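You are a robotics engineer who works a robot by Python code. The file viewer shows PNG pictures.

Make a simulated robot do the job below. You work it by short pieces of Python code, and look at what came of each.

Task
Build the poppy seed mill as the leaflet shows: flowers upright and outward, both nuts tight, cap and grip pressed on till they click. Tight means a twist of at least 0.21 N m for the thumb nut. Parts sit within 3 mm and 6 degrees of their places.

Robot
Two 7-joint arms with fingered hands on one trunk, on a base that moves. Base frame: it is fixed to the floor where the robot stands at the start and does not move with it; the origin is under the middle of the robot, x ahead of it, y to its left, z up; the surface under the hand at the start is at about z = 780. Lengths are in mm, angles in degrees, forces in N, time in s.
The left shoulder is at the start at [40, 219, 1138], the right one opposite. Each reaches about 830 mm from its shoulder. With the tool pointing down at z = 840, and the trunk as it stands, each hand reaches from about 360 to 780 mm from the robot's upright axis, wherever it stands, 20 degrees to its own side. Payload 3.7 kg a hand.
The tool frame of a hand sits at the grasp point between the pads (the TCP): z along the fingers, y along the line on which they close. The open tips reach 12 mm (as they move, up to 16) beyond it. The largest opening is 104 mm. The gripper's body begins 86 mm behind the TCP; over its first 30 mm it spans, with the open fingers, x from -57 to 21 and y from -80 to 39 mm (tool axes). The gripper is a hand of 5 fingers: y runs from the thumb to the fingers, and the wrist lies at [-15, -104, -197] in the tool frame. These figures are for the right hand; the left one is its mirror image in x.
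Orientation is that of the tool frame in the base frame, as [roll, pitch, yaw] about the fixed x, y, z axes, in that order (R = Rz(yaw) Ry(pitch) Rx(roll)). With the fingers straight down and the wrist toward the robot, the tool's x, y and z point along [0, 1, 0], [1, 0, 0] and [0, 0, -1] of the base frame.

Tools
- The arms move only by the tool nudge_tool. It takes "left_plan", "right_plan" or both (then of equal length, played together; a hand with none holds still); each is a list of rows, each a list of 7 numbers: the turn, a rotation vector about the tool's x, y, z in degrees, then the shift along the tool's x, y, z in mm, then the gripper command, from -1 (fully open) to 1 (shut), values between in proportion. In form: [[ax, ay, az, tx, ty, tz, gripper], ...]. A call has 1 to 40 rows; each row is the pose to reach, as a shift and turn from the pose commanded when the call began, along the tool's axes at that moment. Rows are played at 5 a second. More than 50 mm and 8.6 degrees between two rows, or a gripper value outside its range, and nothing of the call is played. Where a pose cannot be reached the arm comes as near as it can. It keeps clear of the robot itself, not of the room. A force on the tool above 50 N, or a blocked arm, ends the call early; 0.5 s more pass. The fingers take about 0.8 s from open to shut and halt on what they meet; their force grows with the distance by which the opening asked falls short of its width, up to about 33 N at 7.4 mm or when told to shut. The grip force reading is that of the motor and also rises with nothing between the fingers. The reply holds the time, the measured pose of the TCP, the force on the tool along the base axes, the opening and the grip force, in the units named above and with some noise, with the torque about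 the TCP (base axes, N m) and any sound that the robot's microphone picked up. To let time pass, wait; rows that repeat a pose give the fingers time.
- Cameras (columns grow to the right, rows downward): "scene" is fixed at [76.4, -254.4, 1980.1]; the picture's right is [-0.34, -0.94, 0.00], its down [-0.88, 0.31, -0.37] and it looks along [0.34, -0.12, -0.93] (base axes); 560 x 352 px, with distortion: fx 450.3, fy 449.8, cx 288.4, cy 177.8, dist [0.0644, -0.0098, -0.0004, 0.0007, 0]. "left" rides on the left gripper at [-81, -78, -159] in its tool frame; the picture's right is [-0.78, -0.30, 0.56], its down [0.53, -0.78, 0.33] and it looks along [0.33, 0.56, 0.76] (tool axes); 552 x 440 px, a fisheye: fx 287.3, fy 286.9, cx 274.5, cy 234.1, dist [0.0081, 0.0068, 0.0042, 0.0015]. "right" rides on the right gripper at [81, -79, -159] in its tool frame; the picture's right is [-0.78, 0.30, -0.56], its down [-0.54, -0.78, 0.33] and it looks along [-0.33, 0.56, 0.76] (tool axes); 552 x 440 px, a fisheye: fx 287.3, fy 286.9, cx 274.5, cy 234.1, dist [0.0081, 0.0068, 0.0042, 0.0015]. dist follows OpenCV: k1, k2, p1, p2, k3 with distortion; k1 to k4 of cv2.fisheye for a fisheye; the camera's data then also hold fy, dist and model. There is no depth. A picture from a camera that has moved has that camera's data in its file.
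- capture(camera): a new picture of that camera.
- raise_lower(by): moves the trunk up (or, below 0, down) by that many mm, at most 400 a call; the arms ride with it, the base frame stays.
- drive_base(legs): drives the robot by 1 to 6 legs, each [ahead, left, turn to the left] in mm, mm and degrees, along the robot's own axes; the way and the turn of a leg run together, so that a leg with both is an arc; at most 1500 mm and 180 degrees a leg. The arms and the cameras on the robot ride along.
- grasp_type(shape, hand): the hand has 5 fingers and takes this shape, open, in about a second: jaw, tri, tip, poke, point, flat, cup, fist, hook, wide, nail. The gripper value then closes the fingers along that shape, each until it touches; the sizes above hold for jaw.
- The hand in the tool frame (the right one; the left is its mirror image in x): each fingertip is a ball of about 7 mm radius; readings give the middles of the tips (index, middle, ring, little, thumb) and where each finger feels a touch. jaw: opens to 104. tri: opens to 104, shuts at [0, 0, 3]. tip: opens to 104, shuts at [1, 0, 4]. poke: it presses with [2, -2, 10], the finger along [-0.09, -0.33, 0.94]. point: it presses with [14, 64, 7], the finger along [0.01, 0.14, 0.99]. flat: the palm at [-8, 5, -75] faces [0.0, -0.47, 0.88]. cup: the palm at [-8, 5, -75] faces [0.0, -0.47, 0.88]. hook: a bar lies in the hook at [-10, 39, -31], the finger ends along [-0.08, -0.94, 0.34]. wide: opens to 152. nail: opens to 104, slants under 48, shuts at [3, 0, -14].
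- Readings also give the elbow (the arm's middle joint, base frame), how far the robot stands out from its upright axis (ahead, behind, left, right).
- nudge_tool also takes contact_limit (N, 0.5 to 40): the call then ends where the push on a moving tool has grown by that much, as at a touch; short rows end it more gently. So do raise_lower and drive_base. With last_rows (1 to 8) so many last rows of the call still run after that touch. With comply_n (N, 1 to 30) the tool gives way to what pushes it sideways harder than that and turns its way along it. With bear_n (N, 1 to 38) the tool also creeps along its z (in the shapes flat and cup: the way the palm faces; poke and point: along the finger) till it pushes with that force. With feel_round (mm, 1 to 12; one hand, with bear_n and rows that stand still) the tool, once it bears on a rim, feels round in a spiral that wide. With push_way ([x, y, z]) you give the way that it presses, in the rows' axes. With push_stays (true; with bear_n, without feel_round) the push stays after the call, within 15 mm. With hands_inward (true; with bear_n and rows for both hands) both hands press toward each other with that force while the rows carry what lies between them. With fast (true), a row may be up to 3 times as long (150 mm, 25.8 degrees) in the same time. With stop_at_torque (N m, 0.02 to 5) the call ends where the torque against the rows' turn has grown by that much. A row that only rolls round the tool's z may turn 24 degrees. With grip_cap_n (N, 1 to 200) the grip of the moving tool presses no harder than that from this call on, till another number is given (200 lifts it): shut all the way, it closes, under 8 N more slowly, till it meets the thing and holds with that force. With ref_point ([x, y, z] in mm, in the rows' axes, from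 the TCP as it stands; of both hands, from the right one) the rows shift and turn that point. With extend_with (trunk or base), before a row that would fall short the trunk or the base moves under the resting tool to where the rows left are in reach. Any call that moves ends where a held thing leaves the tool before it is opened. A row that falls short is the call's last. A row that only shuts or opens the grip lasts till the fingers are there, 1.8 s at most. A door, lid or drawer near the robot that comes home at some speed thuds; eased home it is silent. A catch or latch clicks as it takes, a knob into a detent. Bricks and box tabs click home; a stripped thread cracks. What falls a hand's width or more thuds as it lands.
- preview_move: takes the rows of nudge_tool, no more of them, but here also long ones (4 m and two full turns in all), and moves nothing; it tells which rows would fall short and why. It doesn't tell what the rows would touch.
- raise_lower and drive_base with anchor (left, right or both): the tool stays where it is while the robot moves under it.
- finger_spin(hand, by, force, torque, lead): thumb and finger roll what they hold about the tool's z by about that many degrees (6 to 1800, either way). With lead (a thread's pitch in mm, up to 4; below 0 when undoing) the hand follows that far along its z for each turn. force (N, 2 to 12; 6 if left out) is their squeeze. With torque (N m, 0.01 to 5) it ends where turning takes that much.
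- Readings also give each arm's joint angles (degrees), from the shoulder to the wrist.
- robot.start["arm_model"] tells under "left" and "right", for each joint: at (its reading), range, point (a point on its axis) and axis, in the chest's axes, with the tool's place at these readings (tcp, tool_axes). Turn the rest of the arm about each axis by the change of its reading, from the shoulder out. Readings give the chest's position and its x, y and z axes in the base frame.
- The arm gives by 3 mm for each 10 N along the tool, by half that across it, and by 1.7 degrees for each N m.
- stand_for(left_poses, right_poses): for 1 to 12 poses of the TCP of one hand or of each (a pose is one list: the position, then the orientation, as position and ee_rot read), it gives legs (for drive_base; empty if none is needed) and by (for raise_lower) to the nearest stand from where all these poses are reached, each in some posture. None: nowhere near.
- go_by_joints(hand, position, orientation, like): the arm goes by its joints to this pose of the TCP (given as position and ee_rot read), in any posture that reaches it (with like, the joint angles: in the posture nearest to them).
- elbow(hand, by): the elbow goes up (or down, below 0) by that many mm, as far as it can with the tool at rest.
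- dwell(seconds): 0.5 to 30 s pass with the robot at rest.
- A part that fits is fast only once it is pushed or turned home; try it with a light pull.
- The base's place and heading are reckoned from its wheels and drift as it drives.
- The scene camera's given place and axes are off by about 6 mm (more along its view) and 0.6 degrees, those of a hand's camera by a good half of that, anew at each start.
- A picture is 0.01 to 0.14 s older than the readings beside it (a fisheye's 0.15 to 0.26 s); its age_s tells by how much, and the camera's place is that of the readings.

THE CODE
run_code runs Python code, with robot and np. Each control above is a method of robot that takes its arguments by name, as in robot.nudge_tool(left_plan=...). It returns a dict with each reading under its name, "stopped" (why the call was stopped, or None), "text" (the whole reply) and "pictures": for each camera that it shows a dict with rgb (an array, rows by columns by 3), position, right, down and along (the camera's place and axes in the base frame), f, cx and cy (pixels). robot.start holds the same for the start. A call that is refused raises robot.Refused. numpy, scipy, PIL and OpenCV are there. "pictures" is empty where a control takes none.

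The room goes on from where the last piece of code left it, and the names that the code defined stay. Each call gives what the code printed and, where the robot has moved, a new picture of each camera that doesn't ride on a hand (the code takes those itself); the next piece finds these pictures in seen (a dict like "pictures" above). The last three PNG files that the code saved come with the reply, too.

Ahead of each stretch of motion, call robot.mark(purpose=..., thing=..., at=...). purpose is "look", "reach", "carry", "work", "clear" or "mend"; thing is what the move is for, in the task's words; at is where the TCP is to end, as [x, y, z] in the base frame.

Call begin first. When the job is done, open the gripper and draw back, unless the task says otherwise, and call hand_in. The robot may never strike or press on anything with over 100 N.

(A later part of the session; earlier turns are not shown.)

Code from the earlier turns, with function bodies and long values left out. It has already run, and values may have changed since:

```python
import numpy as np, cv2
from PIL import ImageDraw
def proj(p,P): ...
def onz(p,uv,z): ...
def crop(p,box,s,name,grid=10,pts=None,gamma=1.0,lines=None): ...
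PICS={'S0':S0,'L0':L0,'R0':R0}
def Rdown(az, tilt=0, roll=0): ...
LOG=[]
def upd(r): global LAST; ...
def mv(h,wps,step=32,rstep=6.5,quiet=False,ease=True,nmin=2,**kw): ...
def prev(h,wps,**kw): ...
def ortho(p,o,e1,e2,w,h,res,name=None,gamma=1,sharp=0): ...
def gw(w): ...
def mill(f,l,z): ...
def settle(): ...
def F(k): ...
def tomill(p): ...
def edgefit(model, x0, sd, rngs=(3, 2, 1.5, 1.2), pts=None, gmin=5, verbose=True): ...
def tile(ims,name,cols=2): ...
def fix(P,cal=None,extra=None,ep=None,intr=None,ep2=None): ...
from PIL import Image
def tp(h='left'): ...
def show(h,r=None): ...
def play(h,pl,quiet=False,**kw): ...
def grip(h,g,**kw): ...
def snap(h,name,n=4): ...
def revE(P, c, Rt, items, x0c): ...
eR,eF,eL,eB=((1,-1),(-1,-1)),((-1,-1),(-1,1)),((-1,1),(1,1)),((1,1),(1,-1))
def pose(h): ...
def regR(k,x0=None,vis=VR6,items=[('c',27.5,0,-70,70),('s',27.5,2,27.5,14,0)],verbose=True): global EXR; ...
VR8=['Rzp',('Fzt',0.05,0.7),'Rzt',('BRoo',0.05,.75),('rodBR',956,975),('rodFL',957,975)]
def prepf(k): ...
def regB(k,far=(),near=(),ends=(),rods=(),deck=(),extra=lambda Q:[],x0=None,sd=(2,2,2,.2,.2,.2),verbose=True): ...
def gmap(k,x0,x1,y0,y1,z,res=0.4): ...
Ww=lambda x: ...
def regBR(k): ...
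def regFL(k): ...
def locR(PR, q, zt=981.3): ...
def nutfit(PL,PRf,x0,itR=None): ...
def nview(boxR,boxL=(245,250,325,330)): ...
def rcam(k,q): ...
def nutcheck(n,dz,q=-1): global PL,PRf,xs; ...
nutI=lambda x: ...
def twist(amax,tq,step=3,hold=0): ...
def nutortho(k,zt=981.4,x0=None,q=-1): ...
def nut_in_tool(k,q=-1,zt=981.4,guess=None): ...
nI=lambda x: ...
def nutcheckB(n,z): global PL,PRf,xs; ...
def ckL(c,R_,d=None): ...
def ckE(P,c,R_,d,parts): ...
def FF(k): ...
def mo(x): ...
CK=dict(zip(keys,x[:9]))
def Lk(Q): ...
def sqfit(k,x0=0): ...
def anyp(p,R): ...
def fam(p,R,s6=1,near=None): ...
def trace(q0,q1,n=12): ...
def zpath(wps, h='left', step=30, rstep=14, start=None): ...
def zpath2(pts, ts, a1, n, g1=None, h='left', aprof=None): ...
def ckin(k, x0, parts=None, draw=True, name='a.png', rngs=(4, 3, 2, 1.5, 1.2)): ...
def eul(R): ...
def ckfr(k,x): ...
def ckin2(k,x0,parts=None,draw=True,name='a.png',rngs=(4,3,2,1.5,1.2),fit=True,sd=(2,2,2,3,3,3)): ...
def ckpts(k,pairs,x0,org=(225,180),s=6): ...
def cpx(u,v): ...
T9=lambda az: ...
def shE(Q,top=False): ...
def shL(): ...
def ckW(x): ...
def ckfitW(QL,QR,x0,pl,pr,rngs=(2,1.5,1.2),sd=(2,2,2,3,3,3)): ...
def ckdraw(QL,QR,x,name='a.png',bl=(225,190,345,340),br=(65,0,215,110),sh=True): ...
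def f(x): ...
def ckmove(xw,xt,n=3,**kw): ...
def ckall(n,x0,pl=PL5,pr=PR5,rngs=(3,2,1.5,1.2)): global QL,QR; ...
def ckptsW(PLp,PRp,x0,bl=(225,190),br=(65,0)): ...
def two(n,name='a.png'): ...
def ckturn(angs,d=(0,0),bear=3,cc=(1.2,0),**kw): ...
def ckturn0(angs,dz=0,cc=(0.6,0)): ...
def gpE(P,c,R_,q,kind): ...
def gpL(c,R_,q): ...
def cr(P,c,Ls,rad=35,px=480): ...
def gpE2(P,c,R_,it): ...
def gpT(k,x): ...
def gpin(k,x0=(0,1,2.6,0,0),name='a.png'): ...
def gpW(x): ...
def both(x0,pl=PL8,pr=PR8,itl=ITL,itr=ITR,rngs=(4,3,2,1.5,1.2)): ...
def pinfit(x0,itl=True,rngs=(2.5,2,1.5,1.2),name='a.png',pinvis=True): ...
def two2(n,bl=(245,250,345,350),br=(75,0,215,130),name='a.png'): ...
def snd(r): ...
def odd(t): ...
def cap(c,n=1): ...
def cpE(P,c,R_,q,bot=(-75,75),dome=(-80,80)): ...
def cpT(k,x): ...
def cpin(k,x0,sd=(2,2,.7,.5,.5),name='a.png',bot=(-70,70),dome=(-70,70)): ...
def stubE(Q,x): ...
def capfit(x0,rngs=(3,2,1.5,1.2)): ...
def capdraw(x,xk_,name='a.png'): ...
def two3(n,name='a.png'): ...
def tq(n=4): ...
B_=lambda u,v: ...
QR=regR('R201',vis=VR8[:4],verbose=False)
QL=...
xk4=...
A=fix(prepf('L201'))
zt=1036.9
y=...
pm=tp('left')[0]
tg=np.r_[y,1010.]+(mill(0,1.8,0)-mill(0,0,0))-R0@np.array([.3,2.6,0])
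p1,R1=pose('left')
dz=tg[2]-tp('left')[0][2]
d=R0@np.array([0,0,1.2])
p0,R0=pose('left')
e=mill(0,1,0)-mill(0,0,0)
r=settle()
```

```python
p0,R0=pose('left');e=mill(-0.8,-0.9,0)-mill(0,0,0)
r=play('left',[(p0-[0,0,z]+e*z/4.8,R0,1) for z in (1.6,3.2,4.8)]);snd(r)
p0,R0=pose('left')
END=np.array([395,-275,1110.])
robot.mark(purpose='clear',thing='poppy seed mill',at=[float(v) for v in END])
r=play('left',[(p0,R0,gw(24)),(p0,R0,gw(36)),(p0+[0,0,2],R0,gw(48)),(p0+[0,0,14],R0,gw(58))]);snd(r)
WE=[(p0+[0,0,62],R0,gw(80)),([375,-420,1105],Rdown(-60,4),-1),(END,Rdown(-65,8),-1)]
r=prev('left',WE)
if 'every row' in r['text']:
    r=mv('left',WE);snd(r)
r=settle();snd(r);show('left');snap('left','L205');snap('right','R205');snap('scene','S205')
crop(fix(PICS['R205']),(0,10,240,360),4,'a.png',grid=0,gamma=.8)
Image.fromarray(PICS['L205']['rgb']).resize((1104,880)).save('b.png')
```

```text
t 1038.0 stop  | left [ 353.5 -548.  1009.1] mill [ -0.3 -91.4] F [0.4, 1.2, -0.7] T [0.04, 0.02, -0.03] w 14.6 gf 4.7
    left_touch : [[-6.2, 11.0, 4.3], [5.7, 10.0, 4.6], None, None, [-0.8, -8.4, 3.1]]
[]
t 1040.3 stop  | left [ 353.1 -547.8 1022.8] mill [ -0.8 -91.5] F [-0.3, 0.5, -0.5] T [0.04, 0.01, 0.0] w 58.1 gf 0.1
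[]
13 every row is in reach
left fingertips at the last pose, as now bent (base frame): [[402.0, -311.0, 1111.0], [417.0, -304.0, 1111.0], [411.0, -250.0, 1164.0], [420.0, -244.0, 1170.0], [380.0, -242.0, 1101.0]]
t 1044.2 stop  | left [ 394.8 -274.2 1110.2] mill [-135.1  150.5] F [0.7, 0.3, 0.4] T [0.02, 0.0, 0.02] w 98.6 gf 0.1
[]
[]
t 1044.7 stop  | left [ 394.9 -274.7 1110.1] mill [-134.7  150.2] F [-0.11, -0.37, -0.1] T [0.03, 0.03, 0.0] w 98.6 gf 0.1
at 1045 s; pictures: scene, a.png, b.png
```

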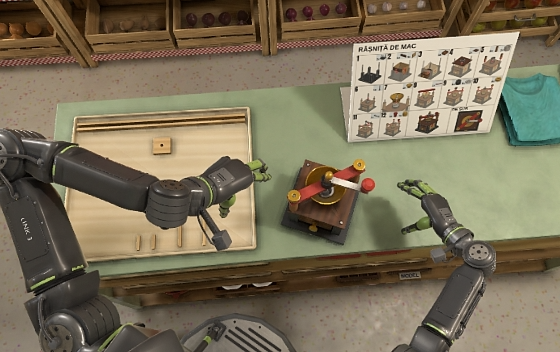

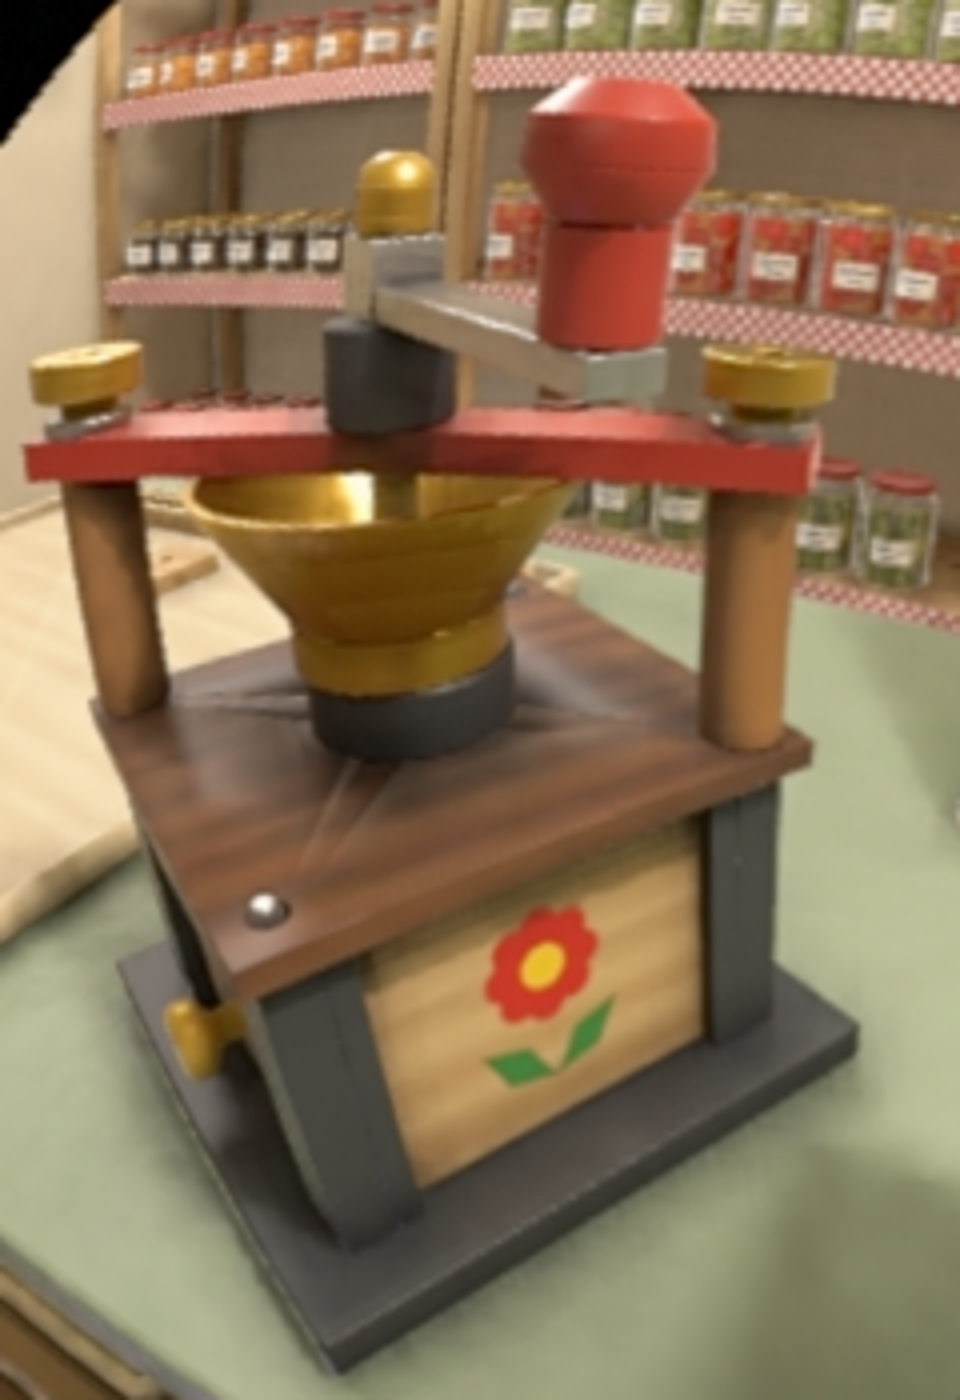

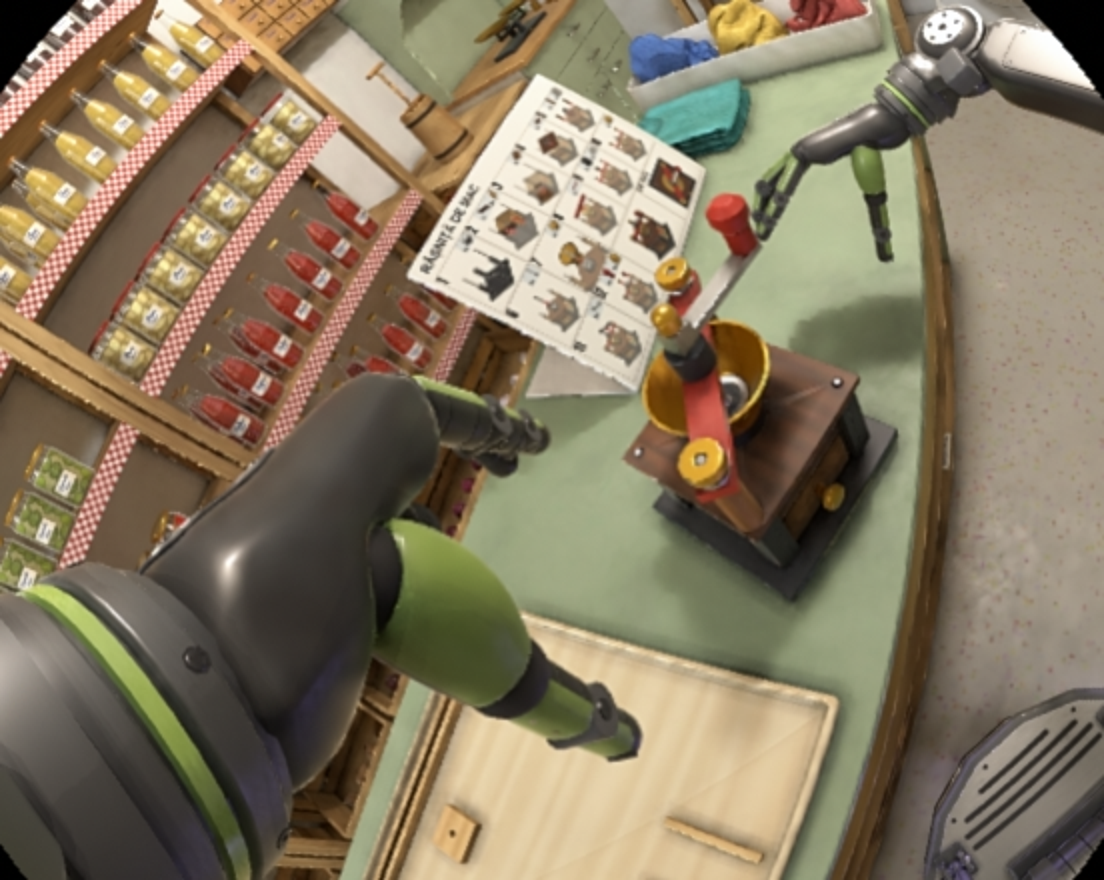

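```python
a_=PICS['R146']['rgb'].astype(float);b_=PICS['R205']['rgb'].astype(float)
QA=regR('R146',vis=VR8[:4],verbose=False);QB=regR('R205',vis=VR8[:4],verbose=False)
for nm,X in (('FL nut',mill(-63,63,977)),('BR nut',mill(63,-63,977)),('knob',mill(-85,0,815)),('flower',mill(0,-66,845)),('hopper',mill(-30,-30,945))):
    u=proj(QA,X)[0].round().astype(int);r_=13
    import cv2
    T_=a_[u[1]-r_:u[1]+r_,max(0,u[0]-r_):u[0]+r_].astype(np.float32);S_=b_[u[1]-r_-4:u[1]+r_+4,max(0,u[0]-r_-4):u[0]+r_+4].astype(np.float32)
    m=cv2.matchTemplate(cv2.resize(S_,None,fx=4,fy=4,interpolation=cv2.INTER_CUBIC),cv2.resize(T_,None,fx=4,fy=4,interpolation=cv2.INTER_CUBIC),cv2.TM_CCOEFF_NORMED);j,i=np.unravel_index(m.argmax(),m.shape)
    print(nm,u,'shift px',i/4-4,j/4-4,'ncc %.2f'%m.max())
def top(k,q):
    c_=mill(q*63,-q*63,981.5);im=Image.fromarray(ortho(F(k),c_+[20,20,0],[0,-1,0],[-1,0,0],40,40,0.12,gamma=.8));ImageDraw.Draw(im).text((4,4),k,fill=(0,0,255));return im
tile([top(k,-1) for k in('L157','L182','L201')]+[top(k,1) for k in('L167','L182','L201')],'a.png',3)
print([ (L_['t'],L_['heard']) for L_ in LOG if 'heard' in L_])
def front(k):
    im=Image.fromarray(ortho(F(k),mill(-70,90,890),mill(0,-1,0)-mill(0,0,0),[0,0,-1],180,110,0.3,gamma=.55));ImageDraw.Draw(im).text((4,4),k,fill=(0,0,255));return im
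regB('L205',far=[(-70,-25),(30,70)],rods=[-1,1],deck=[(*eF,.05,.9),(*eR,.05,.4)],x0=np.zeros(6),sd=(3,3,2,.2,.2,.2),verbose=False)
tile([front('L205'),crop(F('L205'),(300,80,470,310),4,None,grid=0,gamma=.6)],'b.png',2)
```

```text
FL nut [ 20 102] shift px 0.25 -0.25 ncc 0.88
BR nut [194 103] shift px 0.0 0.0 ncc 0.98
knob [ 44 275] shift px 0.25 0.0 ncc 0.96
flower [137 253] shift px -0.25 -0.5 ncc 1.00
hopper [ 79 147] shift px 0.25 -0.75 ncc 0.98
[(975.5, 'snap'), (994.2, 'pop'), (1000.2, 'snap')]
at 1045 s; pictures: a.png, b.png
```

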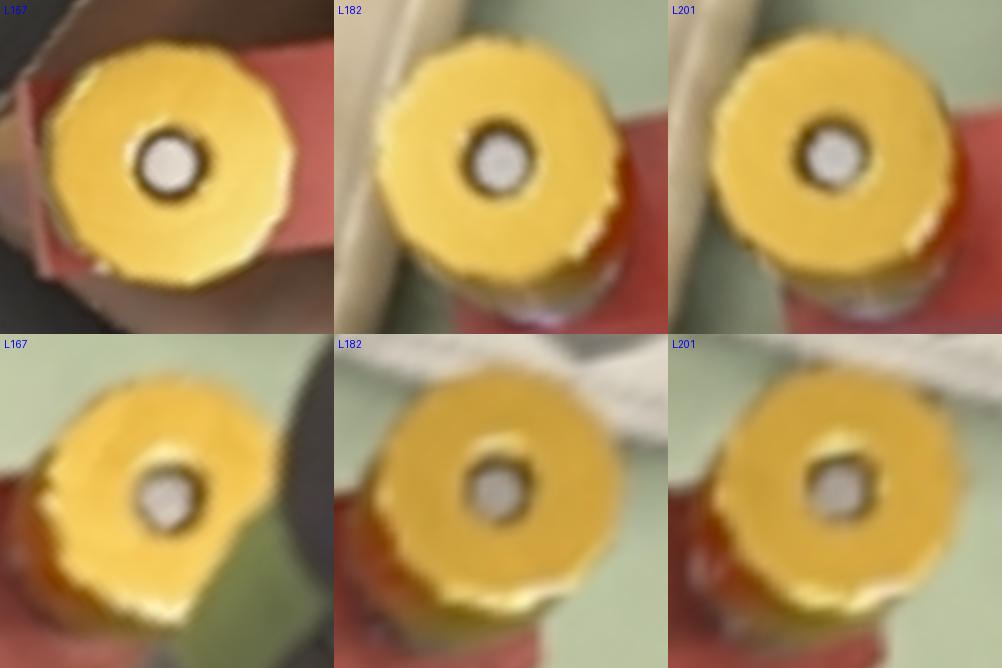

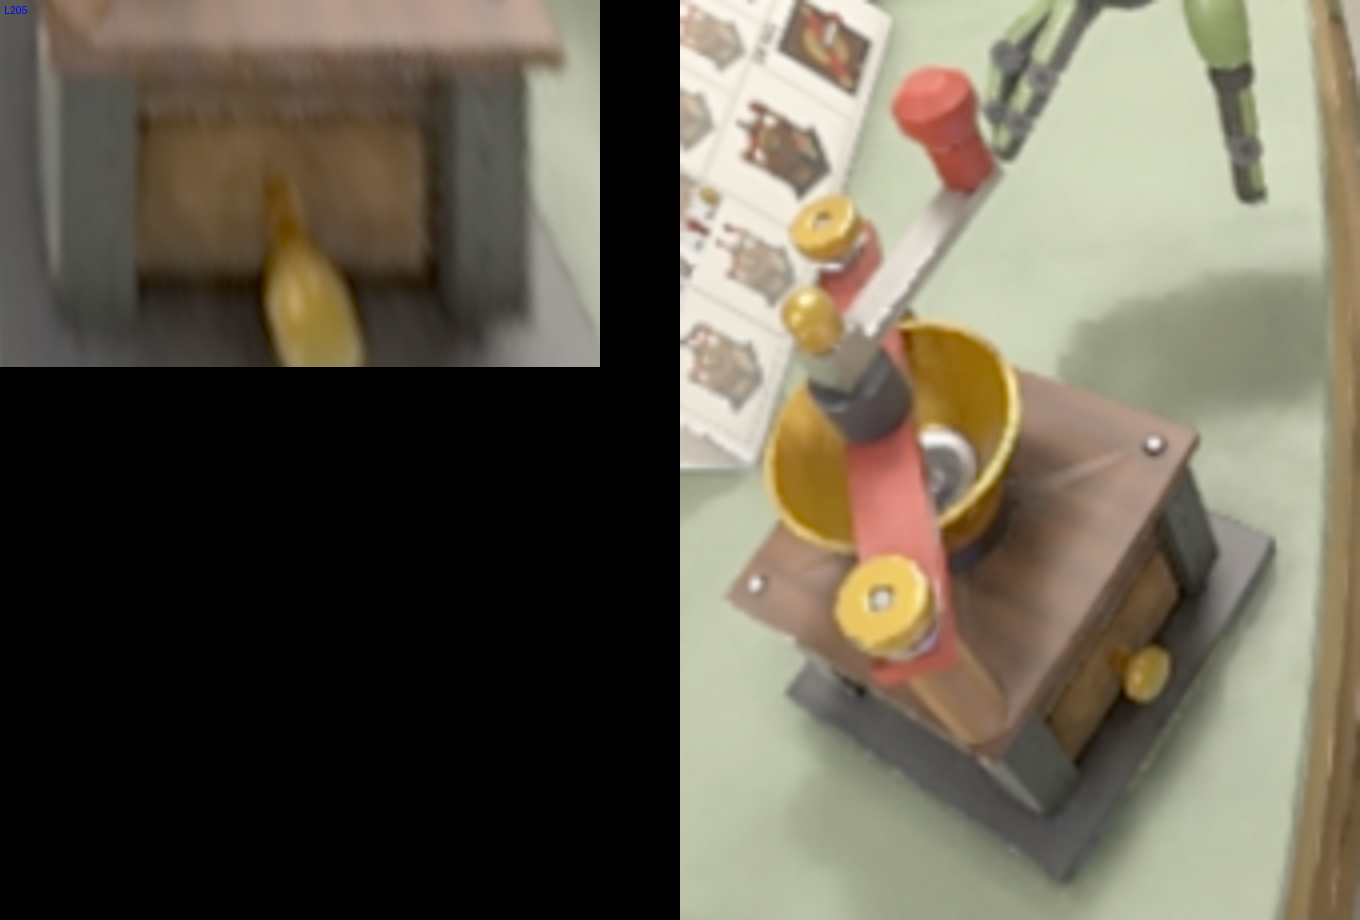

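Request:
hand_in()

```text
Handed in.
```

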